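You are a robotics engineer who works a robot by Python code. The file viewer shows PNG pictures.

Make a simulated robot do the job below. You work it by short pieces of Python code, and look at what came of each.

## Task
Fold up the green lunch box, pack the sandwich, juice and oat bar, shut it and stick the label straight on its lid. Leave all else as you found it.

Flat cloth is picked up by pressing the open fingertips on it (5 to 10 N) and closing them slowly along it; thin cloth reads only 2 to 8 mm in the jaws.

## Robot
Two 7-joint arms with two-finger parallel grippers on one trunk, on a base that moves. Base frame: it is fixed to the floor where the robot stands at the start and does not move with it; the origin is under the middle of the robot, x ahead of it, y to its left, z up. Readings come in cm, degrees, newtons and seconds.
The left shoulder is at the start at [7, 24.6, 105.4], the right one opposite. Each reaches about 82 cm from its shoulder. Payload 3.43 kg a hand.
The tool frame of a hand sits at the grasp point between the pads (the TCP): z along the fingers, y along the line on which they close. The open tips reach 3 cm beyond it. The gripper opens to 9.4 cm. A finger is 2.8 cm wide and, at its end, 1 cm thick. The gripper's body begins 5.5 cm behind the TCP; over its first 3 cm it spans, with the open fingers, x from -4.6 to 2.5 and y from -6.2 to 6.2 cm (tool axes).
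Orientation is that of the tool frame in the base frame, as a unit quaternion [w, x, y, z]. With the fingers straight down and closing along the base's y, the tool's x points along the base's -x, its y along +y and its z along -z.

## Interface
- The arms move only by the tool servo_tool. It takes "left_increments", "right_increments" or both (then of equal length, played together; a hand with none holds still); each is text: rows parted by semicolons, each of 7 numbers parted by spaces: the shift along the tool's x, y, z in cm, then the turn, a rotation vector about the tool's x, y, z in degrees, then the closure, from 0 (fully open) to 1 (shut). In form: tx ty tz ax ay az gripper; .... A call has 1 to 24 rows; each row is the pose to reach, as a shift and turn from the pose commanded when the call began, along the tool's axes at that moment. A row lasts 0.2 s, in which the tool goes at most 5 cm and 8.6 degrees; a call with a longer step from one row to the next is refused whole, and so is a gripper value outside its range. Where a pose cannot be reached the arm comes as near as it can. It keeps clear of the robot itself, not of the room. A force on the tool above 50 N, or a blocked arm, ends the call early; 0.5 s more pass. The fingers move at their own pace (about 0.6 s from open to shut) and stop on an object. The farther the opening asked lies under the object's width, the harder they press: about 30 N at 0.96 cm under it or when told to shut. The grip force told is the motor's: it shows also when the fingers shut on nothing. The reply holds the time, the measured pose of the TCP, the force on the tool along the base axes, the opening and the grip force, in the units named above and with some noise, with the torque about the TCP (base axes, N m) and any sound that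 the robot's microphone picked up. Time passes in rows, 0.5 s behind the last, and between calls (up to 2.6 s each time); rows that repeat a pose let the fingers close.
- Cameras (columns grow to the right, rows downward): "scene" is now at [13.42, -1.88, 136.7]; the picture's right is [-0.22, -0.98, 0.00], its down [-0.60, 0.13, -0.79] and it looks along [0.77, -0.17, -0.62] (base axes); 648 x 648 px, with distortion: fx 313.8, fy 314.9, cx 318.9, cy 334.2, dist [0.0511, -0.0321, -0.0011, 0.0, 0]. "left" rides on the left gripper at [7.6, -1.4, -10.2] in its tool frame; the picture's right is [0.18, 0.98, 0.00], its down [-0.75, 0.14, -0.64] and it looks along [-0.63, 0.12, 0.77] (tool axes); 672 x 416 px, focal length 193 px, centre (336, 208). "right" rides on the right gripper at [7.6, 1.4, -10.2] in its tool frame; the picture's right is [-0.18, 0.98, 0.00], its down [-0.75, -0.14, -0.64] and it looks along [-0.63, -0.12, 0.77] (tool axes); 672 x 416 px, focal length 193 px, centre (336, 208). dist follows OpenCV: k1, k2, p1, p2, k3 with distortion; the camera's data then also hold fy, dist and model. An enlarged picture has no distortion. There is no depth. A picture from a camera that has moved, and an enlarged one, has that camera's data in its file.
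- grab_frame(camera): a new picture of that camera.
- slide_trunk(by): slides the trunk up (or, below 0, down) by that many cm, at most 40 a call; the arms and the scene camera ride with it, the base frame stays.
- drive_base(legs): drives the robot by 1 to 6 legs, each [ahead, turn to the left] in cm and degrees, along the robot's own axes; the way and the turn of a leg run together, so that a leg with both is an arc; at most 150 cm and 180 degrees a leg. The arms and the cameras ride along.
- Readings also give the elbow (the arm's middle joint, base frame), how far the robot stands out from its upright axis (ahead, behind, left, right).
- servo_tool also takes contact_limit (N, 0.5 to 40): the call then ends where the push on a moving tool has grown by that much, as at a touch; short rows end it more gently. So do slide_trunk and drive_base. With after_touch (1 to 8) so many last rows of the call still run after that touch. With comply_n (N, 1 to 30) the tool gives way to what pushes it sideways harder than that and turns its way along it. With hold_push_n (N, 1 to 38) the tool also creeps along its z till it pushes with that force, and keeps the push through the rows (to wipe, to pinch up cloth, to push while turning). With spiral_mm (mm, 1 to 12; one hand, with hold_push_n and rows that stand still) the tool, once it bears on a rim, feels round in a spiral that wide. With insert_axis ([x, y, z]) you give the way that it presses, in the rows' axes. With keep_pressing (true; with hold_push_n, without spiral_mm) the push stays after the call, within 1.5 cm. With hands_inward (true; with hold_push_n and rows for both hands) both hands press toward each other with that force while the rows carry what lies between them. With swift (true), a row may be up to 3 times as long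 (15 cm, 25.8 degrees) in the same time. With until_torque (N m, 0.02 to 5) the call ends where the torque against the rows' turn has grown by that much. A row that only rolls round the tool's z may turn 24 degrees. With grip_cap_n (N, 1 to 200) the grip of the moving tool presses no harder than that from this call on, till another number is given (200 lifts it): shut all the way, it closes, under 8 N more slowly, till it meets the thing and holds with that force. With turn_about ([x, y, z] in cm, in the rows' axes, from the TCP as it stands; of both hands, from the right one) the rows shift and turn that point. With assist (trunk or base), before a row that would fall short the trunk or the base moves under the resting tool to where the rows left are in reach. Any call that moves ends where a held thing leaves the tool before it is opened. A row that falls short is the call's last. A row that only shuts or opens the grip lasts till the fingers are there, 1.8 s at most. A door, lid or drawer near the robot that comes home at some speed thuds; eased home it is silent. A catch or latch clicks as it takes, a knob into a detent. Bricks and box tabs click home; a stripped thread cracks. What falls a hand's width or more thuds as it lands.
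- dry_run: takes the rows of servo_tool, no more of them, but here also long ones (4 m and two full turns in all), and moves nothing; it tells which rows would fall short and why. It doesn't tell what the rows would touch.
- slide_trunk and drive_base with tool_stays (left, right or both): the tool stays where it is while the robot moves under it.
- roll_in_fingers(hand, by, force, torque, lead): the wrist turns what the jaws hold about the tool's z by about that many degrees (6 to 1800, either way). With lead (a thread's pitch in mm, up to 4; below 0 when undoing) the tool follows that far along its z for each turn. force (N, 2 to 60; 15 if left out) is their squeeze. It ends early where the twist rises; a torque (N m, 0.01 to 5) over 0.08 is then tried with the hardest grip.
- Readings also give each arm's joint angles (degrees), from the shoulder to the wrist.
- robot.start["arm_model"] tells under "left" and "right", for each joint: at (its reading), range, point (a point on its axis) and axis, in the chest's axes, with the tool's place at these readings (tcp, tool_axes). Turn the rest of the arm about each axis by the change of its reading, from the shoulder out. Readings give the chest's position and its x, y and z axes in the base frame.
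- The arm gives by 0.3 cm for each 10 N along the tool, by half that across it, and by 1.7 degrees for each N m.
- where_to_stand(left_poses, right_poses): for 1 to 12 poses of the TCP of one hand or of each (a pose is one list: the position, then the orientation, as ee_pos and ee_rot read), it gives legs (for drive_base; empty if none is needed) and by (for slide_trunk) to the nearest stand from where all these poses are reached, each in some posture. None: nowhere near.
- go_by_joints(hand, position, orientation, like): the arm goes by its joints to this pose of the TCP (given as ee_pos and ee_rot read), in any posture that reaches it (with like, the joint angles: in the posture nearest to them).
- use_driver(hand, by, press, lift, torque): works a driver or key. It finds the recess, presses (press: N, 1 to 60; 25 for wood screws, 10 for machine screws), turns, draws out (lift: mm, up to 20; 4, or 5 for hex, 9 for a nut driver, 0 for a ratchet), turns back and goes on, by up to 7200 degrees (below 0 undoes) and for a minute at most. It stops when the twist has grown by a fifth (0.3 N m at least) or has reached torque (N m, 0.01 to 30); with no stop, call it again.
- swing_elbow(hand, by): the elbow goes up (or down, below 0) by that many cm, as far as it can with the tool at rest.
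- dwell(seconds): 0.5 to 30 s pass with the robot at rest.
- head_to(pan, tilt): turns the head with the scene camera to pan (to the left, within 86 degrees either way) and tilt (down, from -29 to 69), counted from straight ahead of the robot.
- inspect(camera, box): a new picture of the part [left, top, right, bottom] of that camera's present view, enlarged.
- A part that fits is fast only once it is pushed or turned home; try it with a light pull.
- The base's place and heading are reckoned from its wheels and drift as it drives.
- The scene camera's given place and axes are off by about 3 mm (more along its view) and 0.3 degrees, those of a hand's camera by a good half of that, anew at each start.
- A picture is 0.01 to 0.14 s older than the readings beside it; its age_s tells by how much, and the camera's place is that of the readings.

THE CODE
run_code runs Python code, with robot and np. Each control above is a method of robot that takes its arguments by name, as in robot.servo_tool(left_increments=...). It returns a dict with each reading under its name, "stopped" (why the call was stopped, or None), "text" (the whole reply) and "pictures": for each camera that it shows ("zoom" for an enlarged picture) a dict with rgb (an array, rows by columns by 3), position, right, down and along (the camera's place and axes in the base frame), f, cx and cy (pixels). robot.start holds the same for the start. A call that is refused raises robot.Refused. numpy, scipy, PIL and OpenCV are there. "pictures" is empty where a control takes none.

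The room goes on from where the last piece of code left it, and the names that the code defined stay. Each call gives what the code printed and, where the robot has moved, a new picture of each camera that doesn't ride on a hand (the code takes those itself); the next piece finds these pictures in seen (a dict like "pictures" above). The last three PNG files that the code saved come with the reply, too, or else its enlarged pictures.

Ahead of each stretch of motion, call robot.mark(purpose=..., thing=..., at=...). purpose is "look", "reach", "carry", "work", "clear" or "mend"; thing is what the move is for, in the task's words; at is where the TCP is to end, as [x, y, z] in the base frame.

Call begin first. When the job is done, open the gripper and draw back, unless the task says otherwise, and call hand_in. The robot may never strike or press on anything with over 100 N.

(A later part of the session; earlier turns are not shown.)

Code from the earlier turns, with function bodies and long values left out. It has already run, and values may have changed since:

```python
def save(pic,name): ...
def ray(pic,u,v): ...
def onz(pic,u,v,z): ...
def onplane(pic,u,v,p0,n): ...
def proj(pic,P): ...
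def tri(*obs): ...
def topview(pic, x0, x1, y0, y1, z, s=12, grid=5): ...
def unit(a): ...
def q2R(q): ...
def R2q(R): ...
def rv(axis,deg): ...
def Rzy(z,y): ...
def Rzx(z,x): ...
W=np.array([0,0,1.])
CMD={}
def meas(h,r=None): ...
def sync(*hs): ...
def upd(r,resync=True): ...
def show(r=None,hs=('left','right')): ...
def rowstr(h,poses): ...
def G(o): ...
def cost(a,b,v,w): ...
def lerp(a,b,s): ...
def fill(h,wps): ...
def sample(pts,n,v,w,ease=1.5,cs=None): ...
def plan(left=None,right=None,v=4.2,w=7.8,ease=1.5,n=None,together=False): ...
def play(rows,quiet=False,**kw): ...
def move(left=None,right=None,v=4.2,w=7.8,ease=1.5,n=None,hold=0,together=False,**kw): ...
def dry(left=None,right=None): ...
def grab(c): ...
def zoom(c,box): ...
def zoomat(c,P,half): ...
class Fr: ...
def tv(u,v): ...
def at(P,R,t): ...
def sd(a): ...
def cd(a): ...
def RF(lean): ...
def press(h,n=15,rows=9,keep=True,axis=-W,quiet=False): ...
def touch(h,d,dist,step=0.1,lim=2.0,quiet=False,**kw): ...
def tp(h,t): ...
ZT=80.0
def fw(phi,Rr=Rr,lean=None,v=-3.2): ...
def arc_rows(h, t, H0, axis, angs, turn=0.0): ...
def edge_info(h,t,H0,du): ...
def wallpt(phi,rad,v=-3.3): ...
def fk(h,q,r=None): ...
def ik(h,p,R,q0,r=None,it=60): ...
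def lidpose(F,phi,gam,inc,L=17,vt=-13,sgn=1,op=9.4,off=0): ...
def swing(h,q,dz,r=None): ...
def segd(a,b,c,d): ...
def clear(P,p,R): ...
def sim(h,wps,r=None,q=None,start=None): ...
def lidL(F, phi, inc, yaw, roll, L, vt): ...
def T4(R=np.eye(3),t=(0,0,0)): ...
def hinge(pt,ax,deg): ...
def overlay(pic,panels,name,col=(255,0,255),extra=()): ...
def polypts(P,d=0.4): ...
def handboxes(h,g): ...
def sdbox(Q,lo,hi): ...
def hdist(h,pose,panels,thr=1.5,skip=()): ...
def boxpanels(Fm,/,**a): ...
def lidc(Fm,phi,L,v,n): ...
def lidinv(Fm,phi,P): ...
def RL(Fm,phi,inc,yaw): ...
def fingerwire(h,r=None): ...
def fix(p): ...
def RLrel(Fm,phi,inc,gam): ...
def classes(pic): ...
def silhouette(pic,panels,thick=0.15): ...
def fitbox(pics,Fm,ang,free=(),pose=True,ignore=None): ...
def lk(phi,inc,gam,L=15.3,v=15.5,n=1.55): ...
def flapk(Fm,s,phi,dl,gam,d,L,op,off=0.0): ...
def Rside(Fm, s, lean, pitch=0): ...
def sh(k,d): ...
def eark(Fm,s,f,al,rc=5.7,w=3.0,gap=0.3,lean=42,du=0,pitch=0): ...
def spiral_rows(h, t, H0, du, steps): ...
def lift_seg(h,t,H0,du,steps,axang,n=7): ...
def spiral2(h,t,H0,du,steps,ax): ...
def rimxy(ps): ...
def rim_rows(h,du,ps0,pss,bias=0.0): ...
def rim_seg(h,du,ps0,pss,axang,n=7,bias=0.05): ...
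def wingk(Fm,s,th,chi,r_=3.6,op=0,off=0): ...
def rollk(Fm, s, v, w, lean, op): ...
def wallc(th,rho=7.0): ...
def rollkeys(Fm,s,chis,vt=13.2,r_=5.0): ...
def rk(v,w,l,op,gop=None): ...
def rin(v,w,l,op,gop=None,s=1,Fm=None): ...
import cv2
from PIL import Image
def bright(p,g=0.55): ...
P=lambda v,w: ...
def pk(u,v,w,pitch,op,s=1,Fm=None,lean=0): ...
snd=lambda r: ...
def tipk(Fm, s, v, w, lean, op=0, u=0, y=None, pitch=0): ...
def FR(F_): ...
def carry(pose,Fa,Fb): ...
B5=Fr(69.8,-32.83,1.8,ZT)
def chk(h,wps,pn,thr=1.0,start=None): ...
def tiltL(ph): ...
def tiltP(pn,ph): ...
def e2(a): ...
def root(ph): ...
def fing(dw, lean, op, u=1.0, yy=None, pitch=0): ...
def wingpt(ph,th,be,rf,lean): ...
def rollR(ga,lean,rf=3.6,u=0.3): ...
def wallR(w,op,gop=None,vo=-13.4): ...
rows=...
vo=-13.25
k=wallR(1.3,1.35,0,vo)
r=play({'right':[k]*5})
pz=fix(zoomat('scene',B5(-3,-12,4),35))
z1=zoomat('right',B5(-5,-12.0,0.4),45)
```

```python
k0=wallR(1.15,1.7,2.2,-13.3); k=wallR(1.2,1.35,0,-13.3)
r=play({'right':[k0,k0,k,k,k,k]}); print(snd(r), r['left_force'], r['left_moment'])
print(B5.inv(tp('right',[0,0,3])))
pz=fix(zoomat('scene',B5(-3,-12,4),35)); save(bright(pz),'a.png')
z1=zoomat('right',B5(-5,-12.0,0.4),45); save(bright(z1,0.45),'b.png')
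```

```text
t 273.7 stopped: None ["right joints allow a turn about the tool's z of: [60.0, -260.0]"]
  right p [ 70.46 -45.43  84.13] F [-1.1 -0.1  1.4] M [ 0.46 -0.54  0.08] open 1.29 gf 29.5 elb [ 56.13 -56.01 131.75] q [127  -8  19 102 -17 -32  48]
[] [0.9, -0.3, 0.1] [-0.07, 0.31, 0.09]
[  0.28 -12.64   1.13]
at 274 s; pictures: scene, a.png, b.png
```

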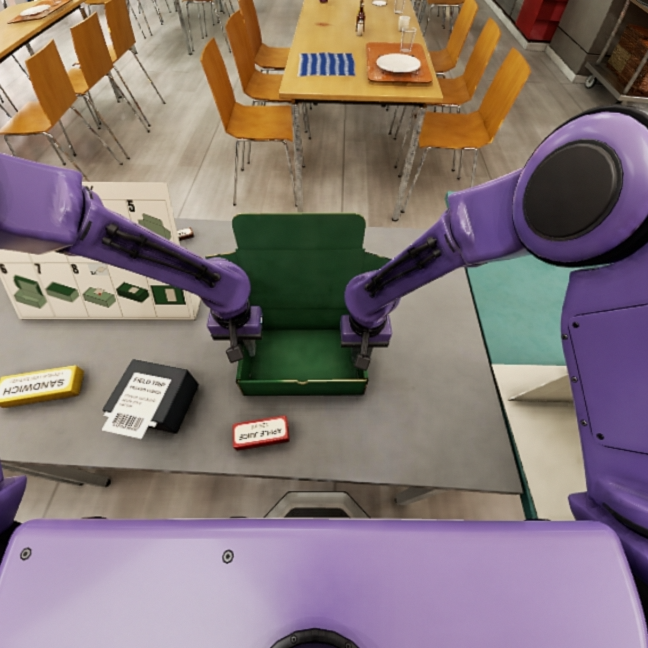

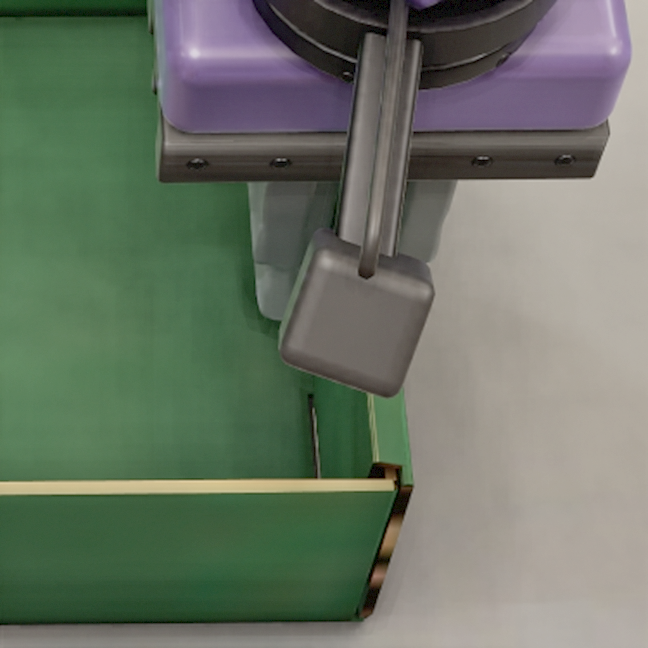

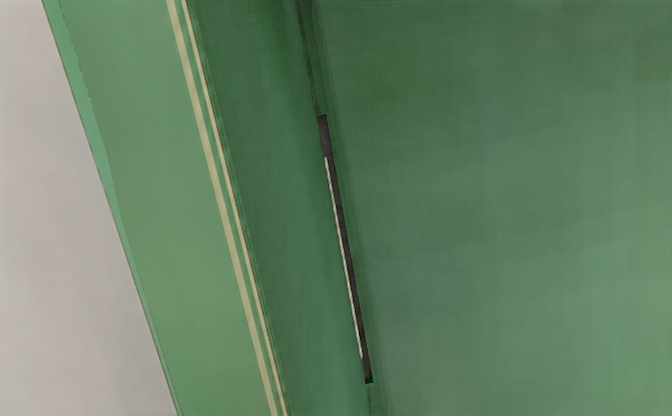

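```python
vo=-13.3
rows=[wallR(1.0,1.35,0.85,vo),wallR(0.7,1.35,0.85,vo),wallR(0.35,1.35,0.85,vo),wallR(0.0,1.35,0.85,vo),wallR(-0.3,1.35,0.85,vo)]
r=play({'right':rows},contact_limit=30); print(snd(r), r['left_force'], r['left_moment'])
print(B5.inv(tp('right',[0,0,3])))
pz=fix(zoomat('scene',B5(-3,-12,4),35)); save(bright(pz),'a.png')
z1=zoomat('right',B5(-5,-12.0,0.4),45); save(bright(z1,0.45),'b.png')
```

```text
!! off right 0.95 1.0
t 275.3 stopped: None ["right joints allow a turn about the tool's z of: [60.0, -260.0]", 'heard: click, click']
  right p [ 70.55 -45.36  83.65] F [-2.4  2.5 25.3] M [0.19 0.   0.14] open 1.39 gf 17.6 elb [ 56.39 -55.6  131.12] q [126  -9  19 101 -17 -31  48]
['heard: click, click'] [2.0, -2.8, -1.4] [-0.02, -0.02, 0.18]
[  0.39 -12.58   0.65]
at 275 s; pictures: scene, a.png, b.png
```

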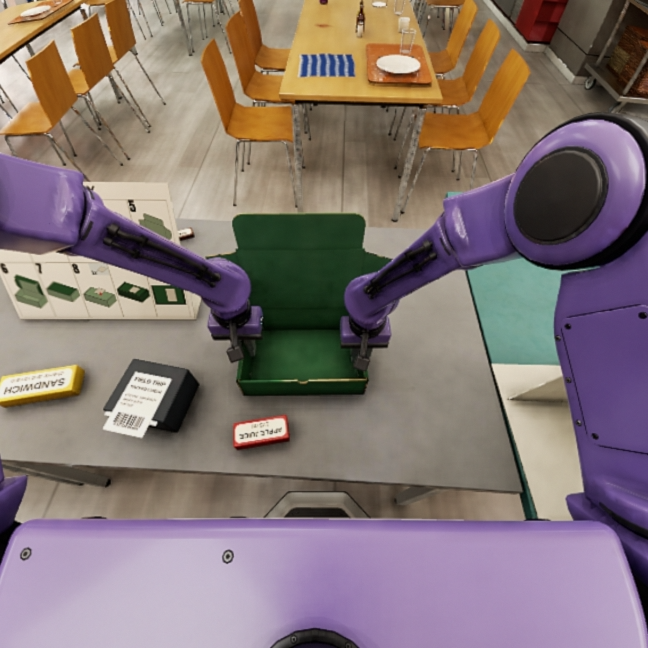

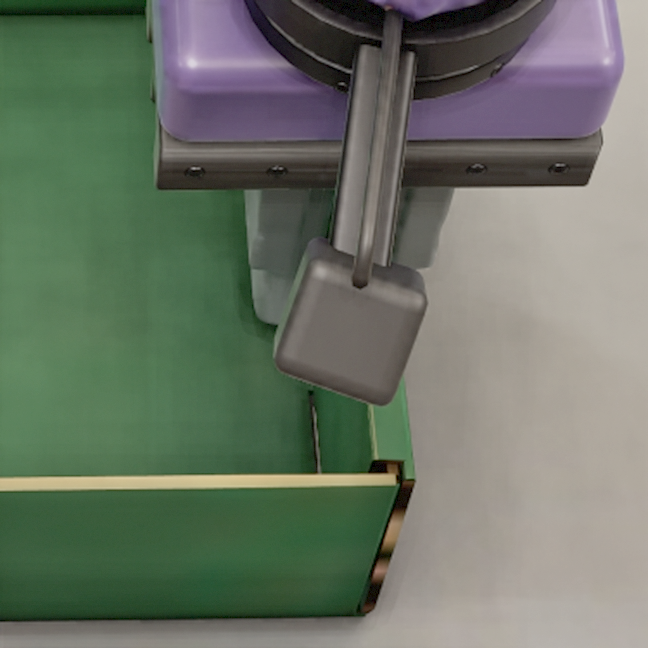

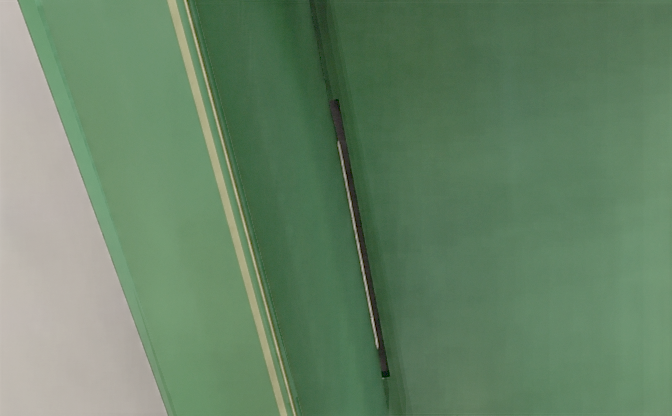

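```python
robot.mark(purpose='clear',thing='side walls of the lunch box',at=[float(x) for x in wallR(2.0,3.4,None,-14.3)[0]])
pL,RL=CMD['left']
rowsR=[wallR(0.3,1.35,0.85,vo),wallR(0.7,2.4,2.4,-13.8),wallR(1.2,3.4,3.4,-14.3),wallR(2.0,3.4,3.4,-14.3)]
rowsL=[(pL,RL,1.0),(pL,RL,G(2.4)),(pL,RL,G(3.4)),(pL,RL,G(3.4))]
r=play({'right':rowsR,'left':rowsL}); print(snd(r))
z0=zoomat('left',B5(-5,12.1,0.4),45); save(bright(z0,0.45),'a.png')
z1=zoomat('right',B5(-5,-12.0,0.4),45); save(bright(z1,0.45),'b.png')
pz=fix(zoomat('scene',B5(0,0,4),90)); save(bright(pz),'c.png')
```

```text
t 276.6 stopped: None ["left joints allow a turn about the tool's z of: [260.0, -150.0]", "right joints allow a turn about the tool's z of: [60.0, -260.0]"]
  right p [ 70.28 -45.39  84.92] F [-0.2  0.4  0.5] M [-0.01  0.01 -0.03] open 3.37 gf 0.0 elb [ 55.86 -55.92 132.34] q [128  -8  20 103 -16 -33  48]
  left p [ 70.03 -20.31  86.43] F [ 0.3  1.1 -1.3] M [0.03 0.03 0.03] open 3.38 gf 0.1 elb [ 54.7   -7.93 132.54] q [129   9  21 108 -35 -37  57]
[]
at 277 s; pictures: scene, a.png, b.png, c.png
```

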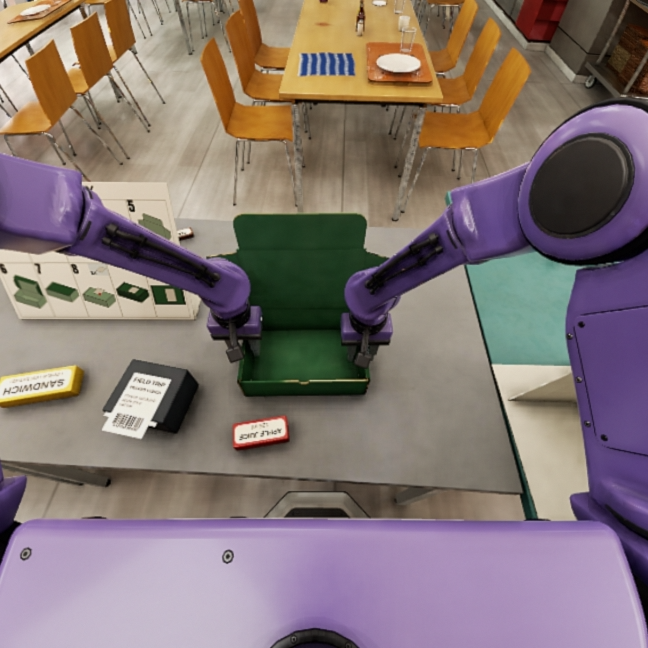

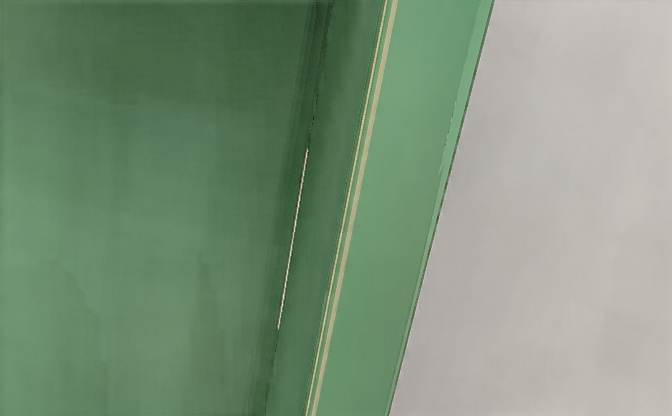

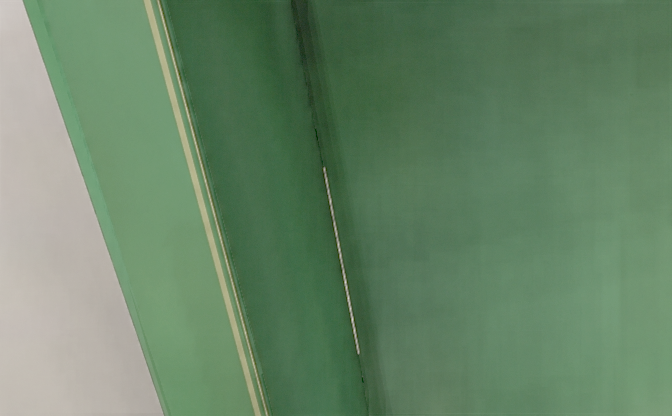

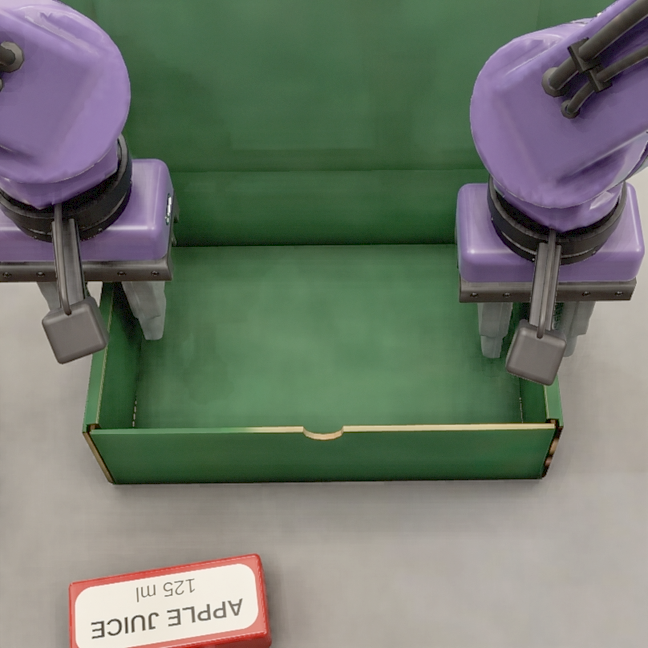

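```python
def mosaic(pics,name,g=0.5):
    ims=[cv2.resize(bright(p,g)['rgb'],(672,416)) if p['rgb'].shape[:2]!=(416,672) and p['rgb'].shape[0]!=p['rgb'].shape[1] else bright(p,g)['rgb'] for p in pics]
    Image.fromarray(np.concatenate(ims,1 if ims[0].shape[0]==ims[0].shape[1] else 0)).save(name)
zl=[zoomat('left',B5(-3.2,12.0,0.3),18),zoomat('left',B5(-8,12.7,7.8),30)]
zr=[zoomat('right',B5(-3.2,-12.0,0.3),18),zoomat('right',B5(-8,-12.7,7.8),30)]
mosaic(zl,'a.png'); mosaic(zr,'b.png')
zs=[zoomat('scene',B5(-5,12,3),18),zoomat('scene',B5(-5,-12,3),18)]; mosaic(zs,'c.png')
print(B5.inv(zl[0]['position']),B5.inv(zr[0]['position']))
```

```text
[-7.03 11.06 16.63] [ -7.36 -11.01  15.09]
at 277 s; pictures: a.png, b.png, c.png
```

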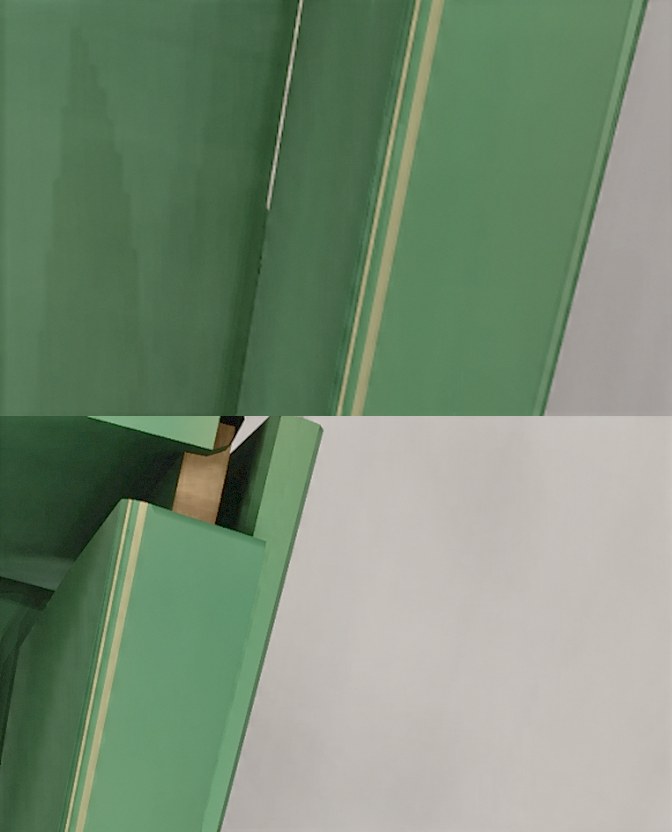

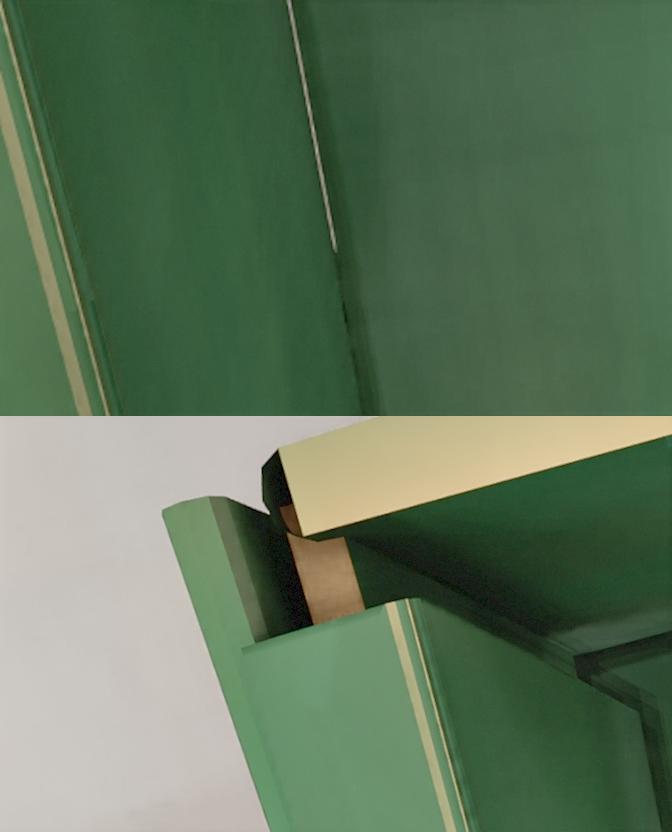

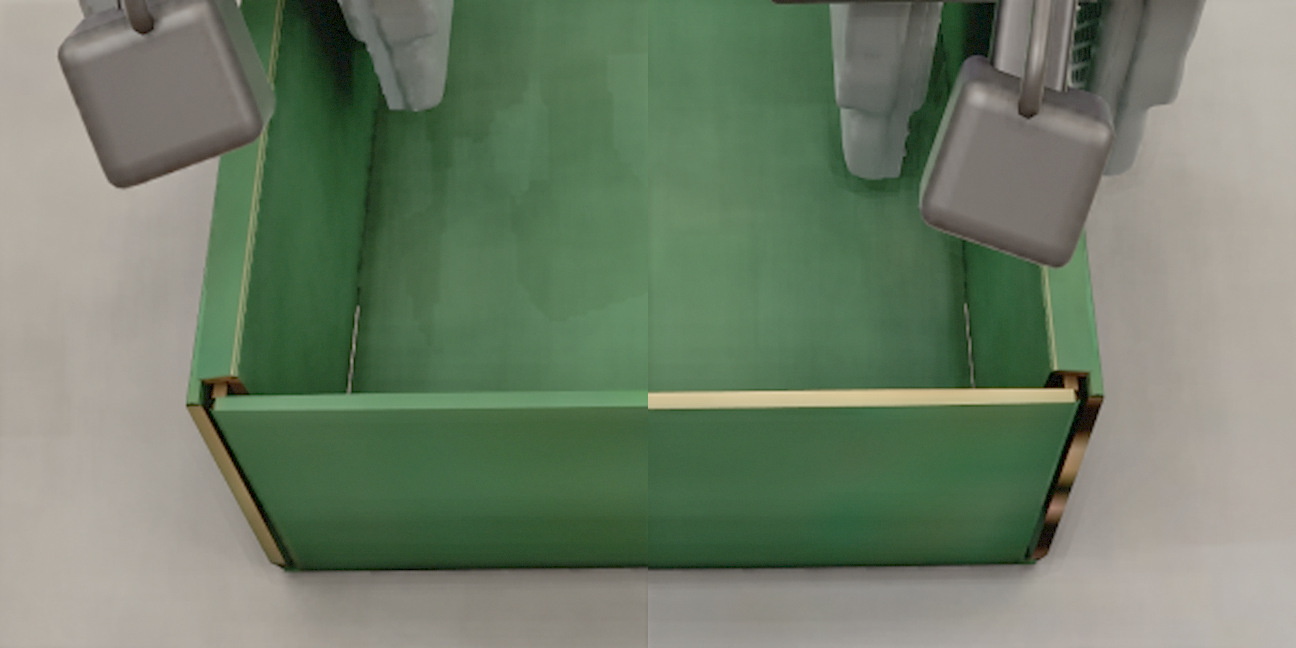

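```python
def bz5(p,px,w): return B5.inv(onz(p,px[0],px[1],ZT+w))
print('L tab',bz5(zl[0],(301,2),0.35),bz5(zl[0],(268,208),0.35),'flap foot',bz5(zl[0],(240,412),0.5))
print('L ear',bz5(zl[1],(185,453-416),7.85),bz5(zl[1],(228,453-416),7.85),bz5(zl[1],(173,510-416),7.85),bz5(zl[1],(215,523-416),7.85),'floor corner',bz5(zl[1],(55,592-416),0.3),'wall outer',bz5(zl[1],(323,430-416),8.1),'flap top',bz5(zl[1],(122,499-416),8.1))
print('R tab',bz5(zr[0],(290,2),0.35),bz5(zr[0],(335,250),0.35),'flap foot',bz5(zr[0],(362,412),0.5))
print('R ear',bz5(zr[1],(345,538-416),7.85),bz5(zr[1],(290,536-416),7.85),bz5(zr[1],(364,608-416),7.85),bz5(zr[1],(314,622-416),7.85),'floor corner',bz5(zr[1],(574,657-416),0.3),'wall outer',bz5(zr[1],(163,511-416),8.1),'flap top',bz5(zr[1],(420,599-416),8.1))
```

```text
L tab [-4.39 11.49  0.35] [-3.15 11.5   0.35] flap foot [-1.83 11.54  0.5 ]
L ear [-8.17 11.88  7.85] [-8.21 12.07  7.85] [-7.98 11.88  7.85] [-7.98 12.08  7.85] floor corner [-8.11 11.71  0.3 ] wall outer [-8.32 12.43  8.1 ] flap top [-7.95 11.62  8.1 ]
R tab [ -4.45 -12.08   0.35] [ -3.01 -12.08   0.35] flap foot [ -2.02 -12.08   0.5 ]
R ear [ -8.22 -12.57   7.85] [ -8.26 -12.78   7.85] [ -8.02 -12.57   7.85] [ -8.01 -12.78   7.85] floor corner [ -8.1  -12.59   0.3 ] wall outer [ -8.38 -13.15   8.1 ] flap top [ -7.98 -12.29   8.1 ]
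at 277 s; pictures: none, as the robot has not moved
```

```python
zS=fix(zoomat('scene',np.array([62.5,23.5,82.]),50)); save(zS,'a.png')
zJ=fix(zoomat('scene',np.array([53,-25,82.]),40)); save(zJ,'b.png')
zO=fix(zoomat('scene',np.array([108,3,82.]),30)); save(zO,'c.png')
print(zS['position'])
```

```text
[ 36.14 -37.03 145.42]
at 277 s; pictures: a.png, b.png, c.png
```

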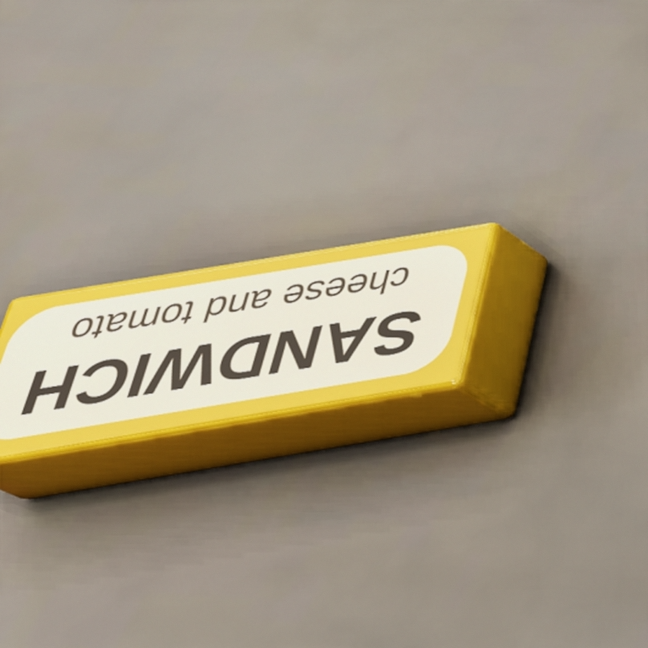

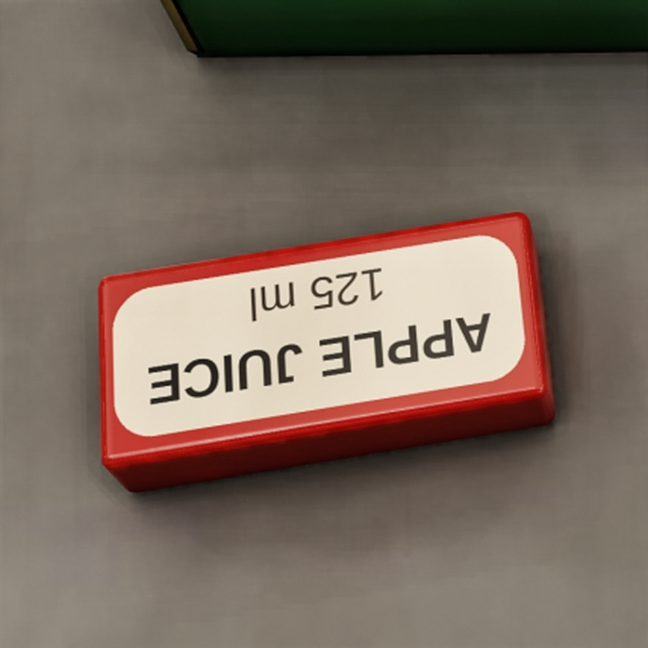

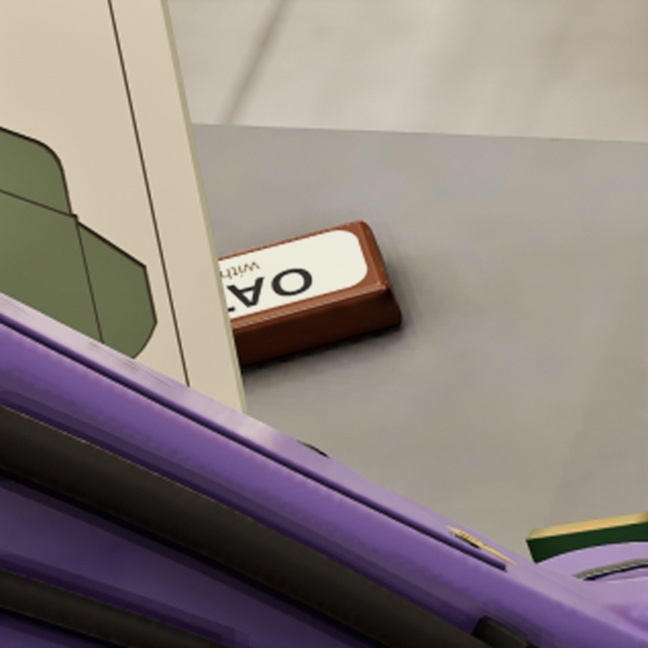

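```python
from scipy.optimize import least_squares
def corner(x,s):
    cx,cy,a,L,Wd,H=x; ul=np.array([cd(a),sd(a),0]); uw=np.array([sd(a),-cd(a),0])   # ul: long axis (to the left), uw: across (away from robot)
    return np.array([cx,cy,ZT])+s[0]*L/2*ul+s[1]*Wd/2*uw+s[2]*H*W
def pj(p,P):
    d=P-np.array(p['position']); z=d@np.array(p['along']); return np.array([p['cx']+p['f']*(d@np.array(p['right']))/z,p['cy']+p['f']*(d@np.array(p['down']))/z])
def fitblock(obs,x0,fixed={}):
    def f(x): return np.concatenate([pj(p,corner(x,s))-np.array(q) for p,s,q in obs]+[[100*(x[i]-v)] for i,v in fixed.items()])
    o=least_squares(f,x0); print(np.round(o.x,2),'rms',round(np.sqrt(np.mean(o.fun**2)),1)); return o.x
xS=fitblock([(zS,(-1,1,1),(498,222)),(zS,(-1,-1,1),(459,385)),(zS,(1,1,1),(11,298)),(zS,(-1,1,0),(549,260)),(zS,(-1,-1,0),(515,419)),(zS,(1,-1,0),(22,501))],[62.5,23.5,100,15.5,5.5,3.5])
xJ=fitblock([(zJ,(-1,1,1),(527,210)),(zJ,(-1,-1,1),(548,394)),(zJ,(1,1,1),(98,277)),(zJ,(1,-1,1),(101,466)),(zJ,(-1,-1,0),(557,423)),(zJ,(1,-1,0),(130,493))],[53,-25,100,11,4.5,3])
xO=fitblock([(zO,(-1,1,1),(366,219)),(zO,(-1,-1,1),(392,289)),(zO,(-1,-1,0),(404,326))],[108.9,6,115,10.2,3,1.7],{3:10.2})
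for q,h in (((218,259),xO[5]),((232,321),xO[5]),((240,368),0)): print(onz(zO,q[0],q[1],ZT+h))
print([corner(xO,s) for s in ((-1,1,1),(-1,-1,1),(1,1,1),(1,-1,1))])
```

```text
[ 61.59  23.23 101.95  15.2    5.97   2.84] rms 0.7
[ 52.63 -25.23 100.43  10.56   4.52   2.97] rms 0.5
[109.71   7.29 115.36  10.2    3.17   1.24] rms 0.9
[111.59   7.06  81.24]
[109.12   6.03  81.24]
[108.66   6.16  80.  ]
[array([113.33,   3.36,  81.24]), array([110.46,   2.01,  81.24]), array([108.96,  12.58,  81.24]), array([106.1 ,  11.22,  81.24])]
at 277 s; pictures: none, as the robot has not moved
```

```python
sync('left','right')
def down(ang): return Rzx(-W,np.array([cd(ang),sd(ang),0.]))
RS=down(xS[2]); RJ=down(xJ[2]-180)
pS=np.array([xS[0],xS[1],ZT+3.7]); pJ=np.array([xJ[0],xJ[1],ZT+3.7])
pL,RL=CMD['left']; pR,RR_=CMD['right']
wl=[(pL+7.5*W,RL,G(3.4)),(np.array([66,-3,97.]),down(145),G(6.5)),(pS+7*W,RS,G(8.4))]
wr=[(pR+9*W,RR_,G(3.4)),(np.array([59,-38,96.]),down(230),G(6)),(pJ+7*W,RJ,G(7.2))]
sim('left',wl+[(pS,RS,0)]); sim('right',wr+[(pJ,RJ,0)])
A7=dict(F=90,B=87,fL=-17,eFL=90,eBL=90,wL=90,iL=180,eBR=90,eFR=90,wR=90,iR=180)
pn7={k:v for k,v in boxpanels(B5,**A7).items() if k in('F','B','lid','fL','fR','tuck','rL','rR')}
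chk('left',wl[1:],pn7,1.5,start=wl[0]); chk('right',wr[1:]+[(pJ,RJ,G(7.2))],pn7,1.5,start=wr[0])
```

```text
left p [ 70.03 -20.31  93.93] err 0.00 q [140  14  24 111 -28 -48  57] elb [ 50.97  -5.87 136.62] wr [ 69.91 -20.28 112.93] (np.float64(14.6), 'hand', 'disp1')
left p [66. -3. 97.] err 0.00 q [158  47   6 120 -44 -64  13] elb [ 40.4    9.08 134.06] wr [ 66.  -3. 116.] (np.float64(14.9), 'hand', 'disp1')
left p [61.59 23.23 90.7 ] err 0.05 q [169  63 -27  92 -41 -63 -74] elb [ 34.95  14.28 128.05] wr [ 61.6   23.24 109.69] (np.float64(13.9), 'hand', 'disp2')
left p [61.59 23.23 83.7 ] err 0.01 q [156  72 -17  88 -50 -59 -73] elb [ 36.07  15.67 123.17] wr [ 61.59  23.24 102.7 ] (np.float64(21.3), 'hand', 'disp2')
right p [ 70.28 -45.39  93.92] err 0.00 q [141  -3  24 107 -11 -45  50] elb [ 51.83 -58.36 137.62] wr [ 70.24 -45.01 112.92] (np.float64(21.1), 'upper', 'nbtop')
right p [ 59. -38.  96.] err 0.00 q [147  -1  43 121 -23 -44  30] elb [ 49.17 -58.29 139.88] wr [ 59.   -37.99 115.  ] (np.float64(21.1), 'upper', 'nbtop')
right p [ 52.63 -25.23  90.7 ] err 0.00 q [131 -19  57 106 -37 -49   8] elb [ 52.52 -49.26 133.14] wr [ 52.62 -25.22 109.7 ] (np.float64(19.5), 'hand', 'disp1')
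right p [ 52.63 -25.23  83.7 ] err 0.02 q [118 -22  52 102 -52 -47  15] elb [ 55.26 -47.91 127.32] wr [ 52.64 -25.22 102.71] (np.float64(17.3), 'hand', 'disp1')
0 {}
1 {}
0 {}
1 {}
2 {('f+', 'table'): 0.7, ('f-', 'table'): 0.7}
at 277 s; pictures: none, as the robot has not moved
```

```python
robot.mark(purpose='reach',thing='sandwich (left hand) and juice (right hand)',at=[float(x) for x in pS])
r=move(left=wl,right=wr,together=True); print(snd(r))
from PIL import ImageDraw
def drawblock(p,x,name):
    im=Image.fromarray(p['rgb'].copy()); d=ImageDraw.Draw(im)
    for h in (0,1):
        Q=[tuple(pj(p,corner(x,(a,b,h)))) for a,b in((-1,-1),(-1,1),(1,1),(1,-1),(-1,-1))]; d.line(Q,fill=(255,0,255) if h else (0,255,255))
    im.save(name)
pl=grab('left'); drawblock(pl,xS,'a.png'); pr=grab('right'); drawblock(pr,xJ,'b.png')
pz=fix(zoomat('scene',B5(3,0,10),170))
B6,a6=fitbox(pz,Fr(70.05,-33.0,1.8,ZT),A7,free=('B','lid','fR','fL','tuck')); overlay(pz,boxpanels(B6,**a6),'c.png')
```

```text
t 280.9 stopped: None ["left joints allow a turn about the tool's z of: [100.0, -310.0]", "right joints allow a turn about the tool's z of: [0.0, -210.0]"]
  left p [61.88 23.33 90.69] F [-0.2 -1.   0.7] M [-0.03  0.01 -0.02] open 8.38 gf 0.1 elb [ 36.86  13.22 129.39] q [164  58 -27  92 -36 -59 -79]
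  right p [ 52.89 -25.31  90.78] F [ 0.3 -0.2 -0.2] M [ 0.   -0.02 -0.02] open 7.2 gf 0.1 elb [ 53.6  -49.9  132.45] q [129 -17  58 106 -39 -52  10]
[]
fit [ 69.92 -33.17] 2.05 {'F': 90.0, 'B': 85.9, 'fL': -15.0, 'eFL': 90.0, 'eBL': 90.0, 'wL': 90.0, 'iL': 180.0, 'eBR': 90.0, 'eFR': 90.0, 'wR': 90.0, 'iR': 180.0, 'lid': 0.2, 'fR': 6.0, 'tuck': -0.8} 6174 6972
at 281 s; pictures: scene, a.png, b.png, c.png
```

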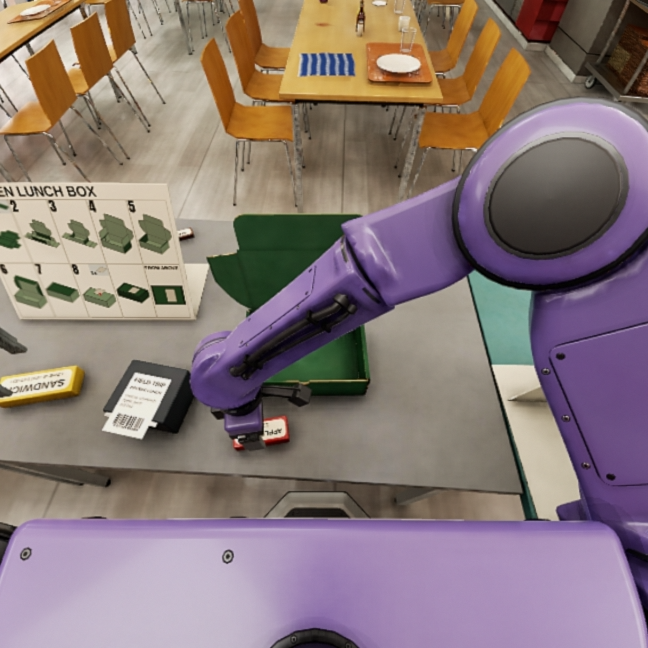

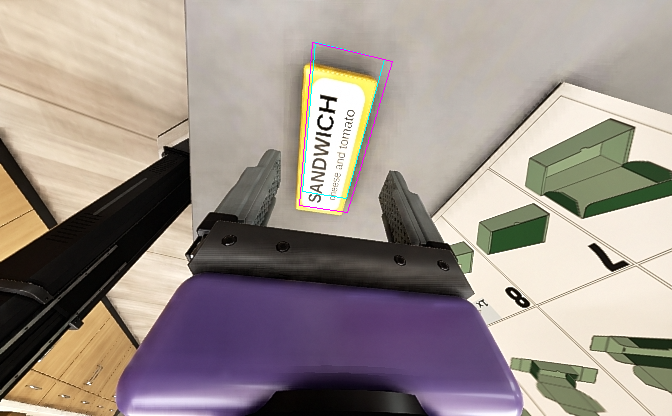

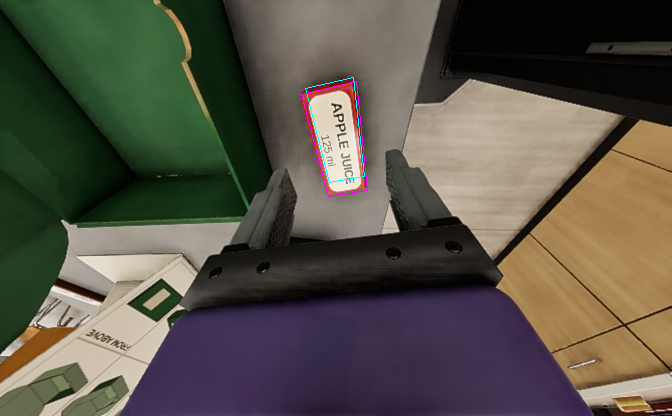

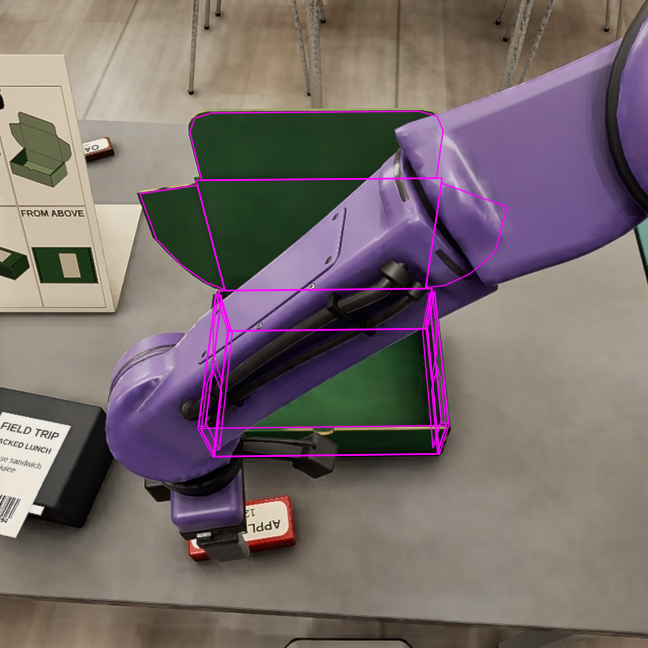

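```python
zS2=zoom('left',[220,50,462,225]); save(zS2,'a.png')
zJ2=zoom('right',[230,65,440,210]); save(zJ2,'b.png')
print(zS2['rgb'].shape,zJ2['rgb'].shape)
```

```text
(416, 672, 3) (416, 672, 3)
at 281 s; pictures: a.png, b.png
```

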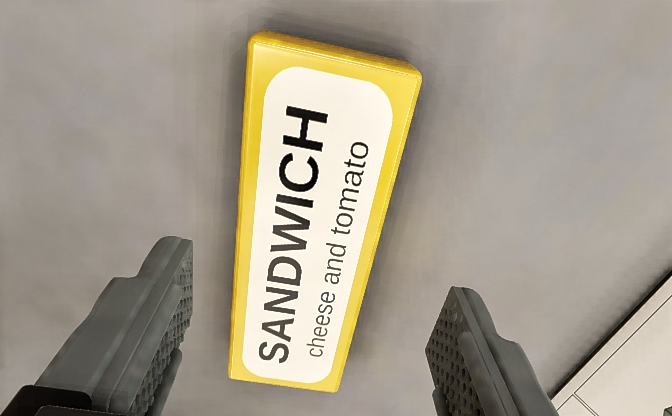

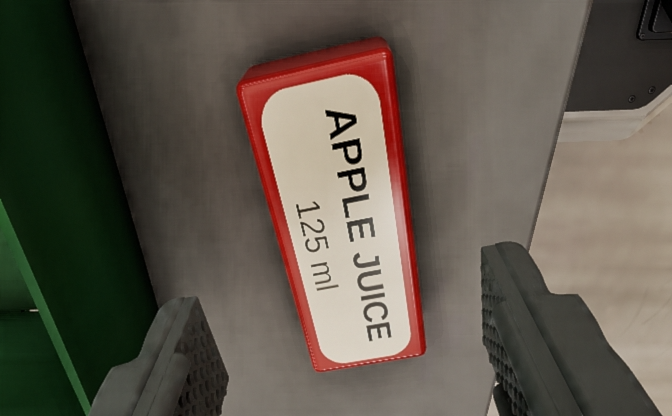

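```python
xS2=fitblock([(zS2,(1,-1,1),(250,40)),(zS2,(1,1,1),(423,72)),(zS2,(-1,1,1),(339,393)),(zS2,(-1,-1,1),(231,379))],xS,{5:2.85})
xJ2=fitblock([(zJ2,(-1,1,1),(237,86)),(zJ2,(-1,-1,1),(392,52)),(zJ2,(1,-1,1),(426,354)),(zJ2,(1,1,1),(314,373)),(zJ2,(-1,1,0),(250,67)),(zJ2,(-1,-1,0),(386,36))],xJ)
RS=down(xS2[2]); RJ=down(xJ2[2]-180)
pS=np.array([xS2[0],xS2[1],ZT+3.7]); pJ=np.array([xJ2[0],xJ2[1],ZT+3.7])
if abs(xS2[2]-xS[2])<5 and abs(xJ2[2]-xJ[2])<5:
    r=move(left=[(pS+3.5*W,RS,G(8.4)),(pS,RS,G(8.0))],right=[(pJ+3.5*W,RJ,G(7.2)),(pJ,RJ,G(6.6))],v=2.6); print(snd(r))
    r=play({'left':[(pS,RS,1.0)]*2,'right':[(pJ,RJ,1.0)]*2},grip_cap_n=12); print(snd(r))
    pl=grab('left'); save(pl,'a.png'); pr=grab('right'); save(pr,'b.png')
```

```text
[ 61.37  22.13 102.89  14.44   5.69   2.85] rms 1.0
[ 52.78 -25.43 100.3   10.08   4.42   3.23] rms 0.6
t 283.0 stopped: None ["left joints allow a turn about the tool's z of: [100.0, -320.0]", "right joints allow a turn about the tool's z of: [30.0, -210.0]"]
  left p [61.47 22.26 83.77] F [-0.1  0.3  0.3] M [ 0.01  0.02 -0.02] open 8.06 gf 0.1 elb [ 39.63  13.52 126.57] q [148  61 -20  90 -39 -48 -80]
  right p [ 52.79 -25.48  83.73] F [-0.4  0.  -0.1] M [ 0.01 -0.04 -0.01] open 6.54 gf 0.0 elb [ 57.3  -50.28 124.85] q [111 -16  55 102 -60 -55  21]
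[]
t 284.8 stopped: None ["left joints allow a turn about the tool's z of: [100.0, -320.0]", "right joints allow a turn about the tool's z of: [30.0, -210.0]"]
  left p [61.51 22.02 83.7 ] F [0.4 0.8 0.2] M [ 0.03 -0.01  0.02] open 5.88 gf 11.0 elb [ 39.21  13.7  126.57] q [147  61 -19  90 -39 -48 -80]
  right p [ 52.9  -25.45  83.84] F [-0.5 -0.4  0.3] M [-0.01  0.02 -0.04] open 4.57 gf 11.2 elb [ 57.76 -50.57 125.02] q [111 -16  55 102 -59 -55  21]
[]
at 285 s; pictures: scene, a.png, b.png
```

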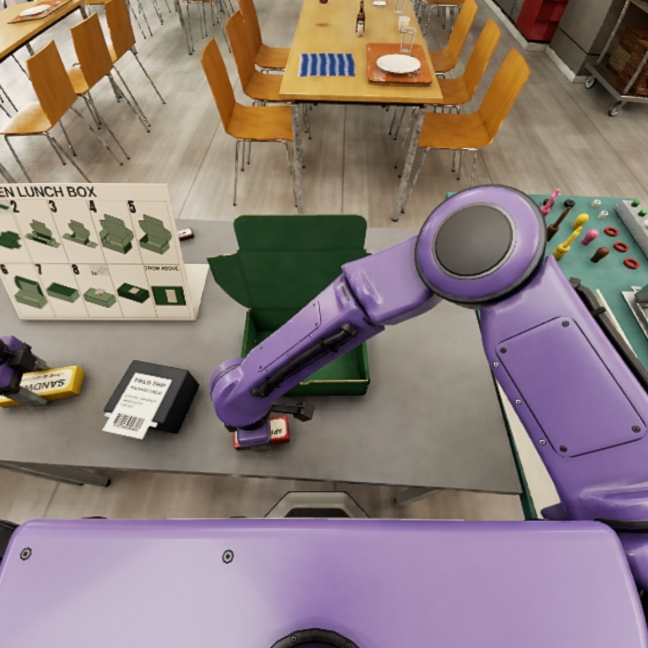

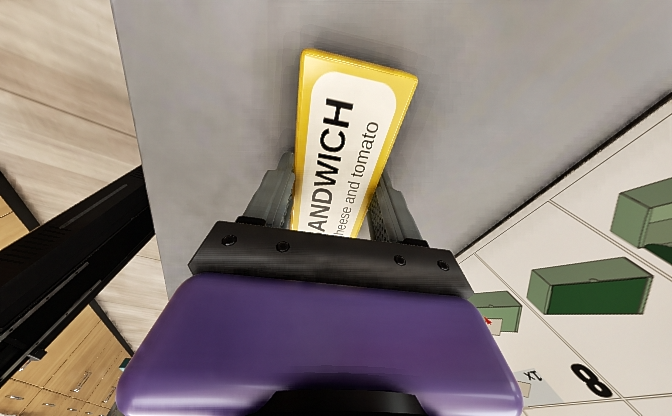

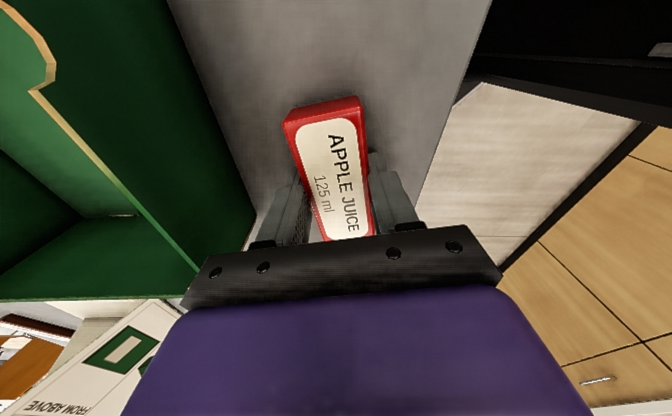

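```python
B6=Fr(69.95,-33.1,2.0,ZT)
RP=Rzx(rv(B6.v,-12)@(-W),B6.v)
ys=-2.95 if (RP[:,1]@B6.u)>0 else 2.95
def sandk(w,u=0.75): return (at(B6(u,-1.7,w),RP,[0,ys,3.72]),RP,1.0)
wl=[(pS+9*W+np.array([0,-1,0]),RS,1.0),(np.array([65,2,96.]),down(98),1.0),(np.array([69.5,-25,96.]),Rzx(rv(B6.v,-8)@(-W),B6.v),1.0),sandk(9.5,-0.3),sandk(4,0.6),sandk(1.0)]
RJ2=Rzx(-W,-B6.v)
wr=[(pJ+9*W,RJ,1.0),(np.array([58,-52,96.]),RJ2,1.0)]
pn7={k:v for k,v in boxpanels(B6,**dict(A7,B=86,fL=-15)).items() if k in('F','B','lid','fL','fR','tuck','rL','rR')}
chk('left',wl,pn7,1.5); q=sim('left',wl); q=sim('right',wr)
rows=plan(left=wl,right=wr); print(len(rows['left']))
print(min(np.linalg.norm(a[0]-b[0]) for a,b in zip(rows['left'],rows['right'])))
```

```text
0 {}
1 {}
2 {}
3 {}
4 {}
5 {}
left p [61.37 21.13 92.7 ] err 0.00 q [165  51 -29  98 -31 -56 -79] elb [ 36.92  11.52 132.59] wr [ 61.38  21.14 111.7 ] (np.float64(20.4), 'hand', 'disp2')
left p [65.  2. 96.] err 0.00 q [160  33 -10 118 -29 -49 -59] elb [ 41.15   4.25 138.52] wr [ 65.01   2.   115.  ] (np.float64(14.3), 'hand', 'disp2')
left p [ 69.5 -25.   96. ] err 0.00 q [148   1  24 115 -23 -36 -34] elb [ 48.4  -12.67 139.96] wr [ 66.86 -25.09 114.82] (np.float64(14.5), 'hand', 'disp2')
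left p [ 71.82 -34.74  93.75] err 0.00 q [141 -15  29 102 -20 -35 -25] elb [ 50.04 -20.56 136.92] wr [ 67.88 -34.87 112.34] (np.float64(21.7), 'cam', 'disp1')
left p [ 72.72 -34.7   88.25] err 0.00 q [133 -19  25  98 -23 -29 -26] elb [ 52.34 -22.43 133.36] wr [ 68.78 -34.84 106.84] (np.float64(21.9), 'cam', 'disp1')
left p [ 72.87 -34.7   85.25] err 0.00 q [128 -22  22  96 -24 -26 -25] elb [ 53.29 -23.44 131.28] wr [ 68.93 -34.84 103.84] (np.float64(20.6), 'cam', 'disp1')
right p [ 52.78 -25.43  92.7 ] err 0.00 q [120 -10  64 107 -48 -64  20] elb [ 56.48 -53.39 129.91] wr [ 52.78 -25.43 111.7 ] (np.float64(18.1), 'hand', 'disp1')
right p [ 58. -52.  96.] err 0.00 q [137  44  41 138 -57 -69   4] elb [ 48.93 -79.62 131.79] wr [ 58.   -51.99 115.  ] (np.float64(20.0), 'upper', 'nbtop')
20
19.947111073608518
at 285 s; pictures: none, as the robot has not moved
```

```python
robot.mark(purpose='carry',thing='sandwich',at=[float(x) for x in sandk(0.25)[0]])
r=move(left=wl[:-2]+[sandk(5.5,0.4)],right=wr); print(snd(r))
pl=grab('left'); overlay(pl,boxpanels(B6,**dict(A7,B=86,fL=-15)),'a.png')
pz=fix(zoomat('scene',B6(2,0,6),100)); save(bright(pz,0.7),'b.png')
```

```text
t 289.2 stopped: None ["left joints allow a turn about the tool's z of: [180.0, -10.0]", "right joints allow a turn about the tool's z of: [260.0, -190.0]"]
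  left p [ 72.64 -34.9   89.72] F [ 0.8  0.  -1.6] M [-0.01  0.04 -0.02] open 5.88 gf 11.4 elb [ 52.78 -20.76 134.21] q [134 -15  28  99 -28 -33 -20]
  right p [ 58.03 -52.05  96.09] F [ 0.   0.4 -1.1] M [-0.02  0.02 -0.01] open 4.57 gf 11.4 elb [ 48.9  -79.68 131.33] q [137  44  41 138 -56 -69   4]
[]
at 289 s; pictures: scene, a.png, b.png
```

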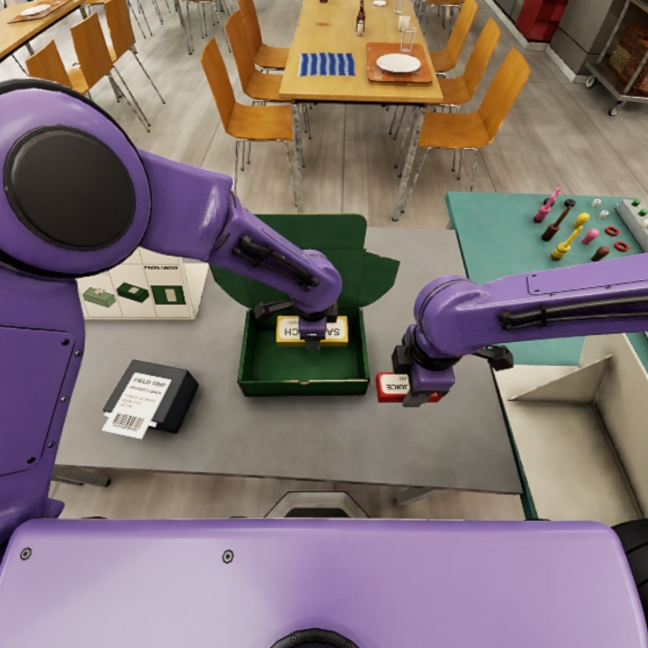

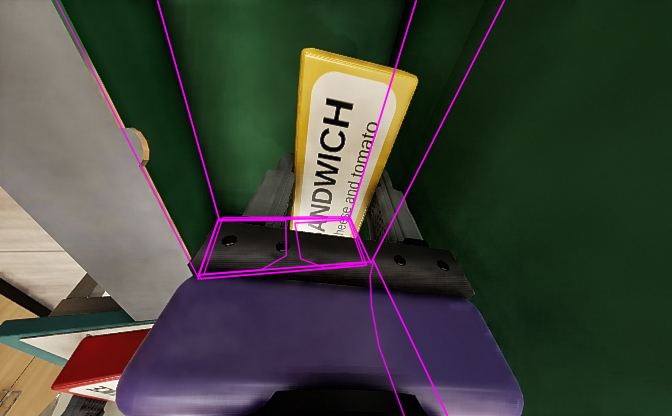

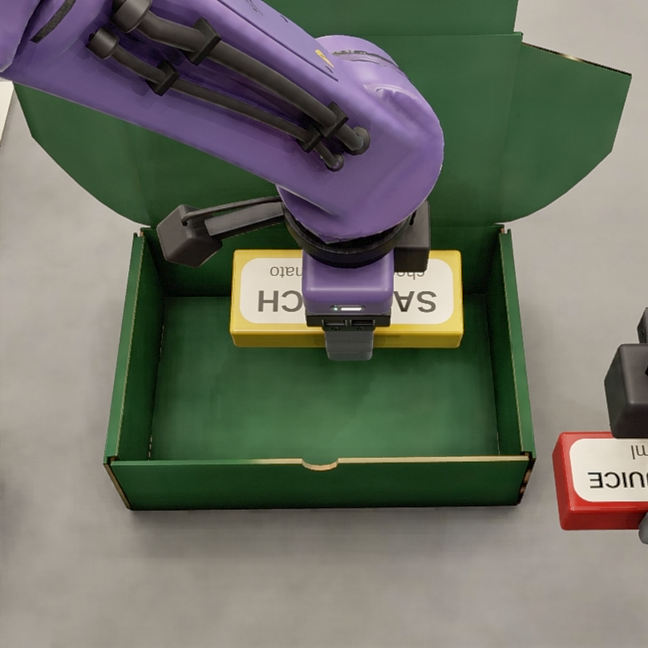

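```python
r=move(left=[sandk(3,0.7),sandk(0.9)],v=2.5,quiet=True)
r=play({'left':[sandk(0.9-0.2*(i+1)) for i in range(5)]},contact_limit=3); print(snd(r), B6.inv(tp('left',[0,ys,3.72])))
p,R=CMD['left']
robot.mark(purpose='clear',thing='sandwich',at=[float(x) for x in p-9*R[:,2]])
r=play({'left':[(p,R,G(6.5)),(p,R,G(7.2)),(p+0.3*W,R,G(7.2)),(p+1.5*W,R,G(7.2))]}); print(snd(r))
pl=grab('left'); save(pl,'a.png')
pz=fix(zoomat('scene',B6(2,0,6),100)); save(bright(pz,0.7),'b.png')
```

```text
t 291.8 stopped: stopped in row 5 (left hand): the force on the tool changed by as much as was asked; the commanded pose now lies on the row's line, as far along as the tool got ["left joints allow a turn about the tool's z of: [180.0, -30.0]", "stopped in row 5 (left hand): the force on the tool changed by as much as was asked; the commanded pose now lies on the row's line, as far along as the tool got"]
  left p [ 72.9  -34.73  84.53] F [ 0.2  0.8 -1.5] M [-0.01  0.   -0.01] open 5.88 gf 10.9 elb [ 55.31 -20.02 129.95] q [124 -14  28  95 -43 -32 -10]
["stopped in row 5 (left hand): the force on the tool changed by as much as was asked; the commanded pose now lies on the row's line, as far along as the tool got"] [ 0.75 -1.72  0.29]
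t 293.6 stopped: None ["left joints allow a turn about the tool's z of: [180.0, -30.0]"]
  left p [ 72.91 -34.71  86.02] F [-0.2  0.2  0.1] M [-0.01 -0.01  0.01] open 7.25 gf 0.0 elb [ 54.73 -19.59 130.93] q [126 -13  29  96 -42 -33 -11]
[]
at 294 s; pictures: scene, a.png, b.png
```

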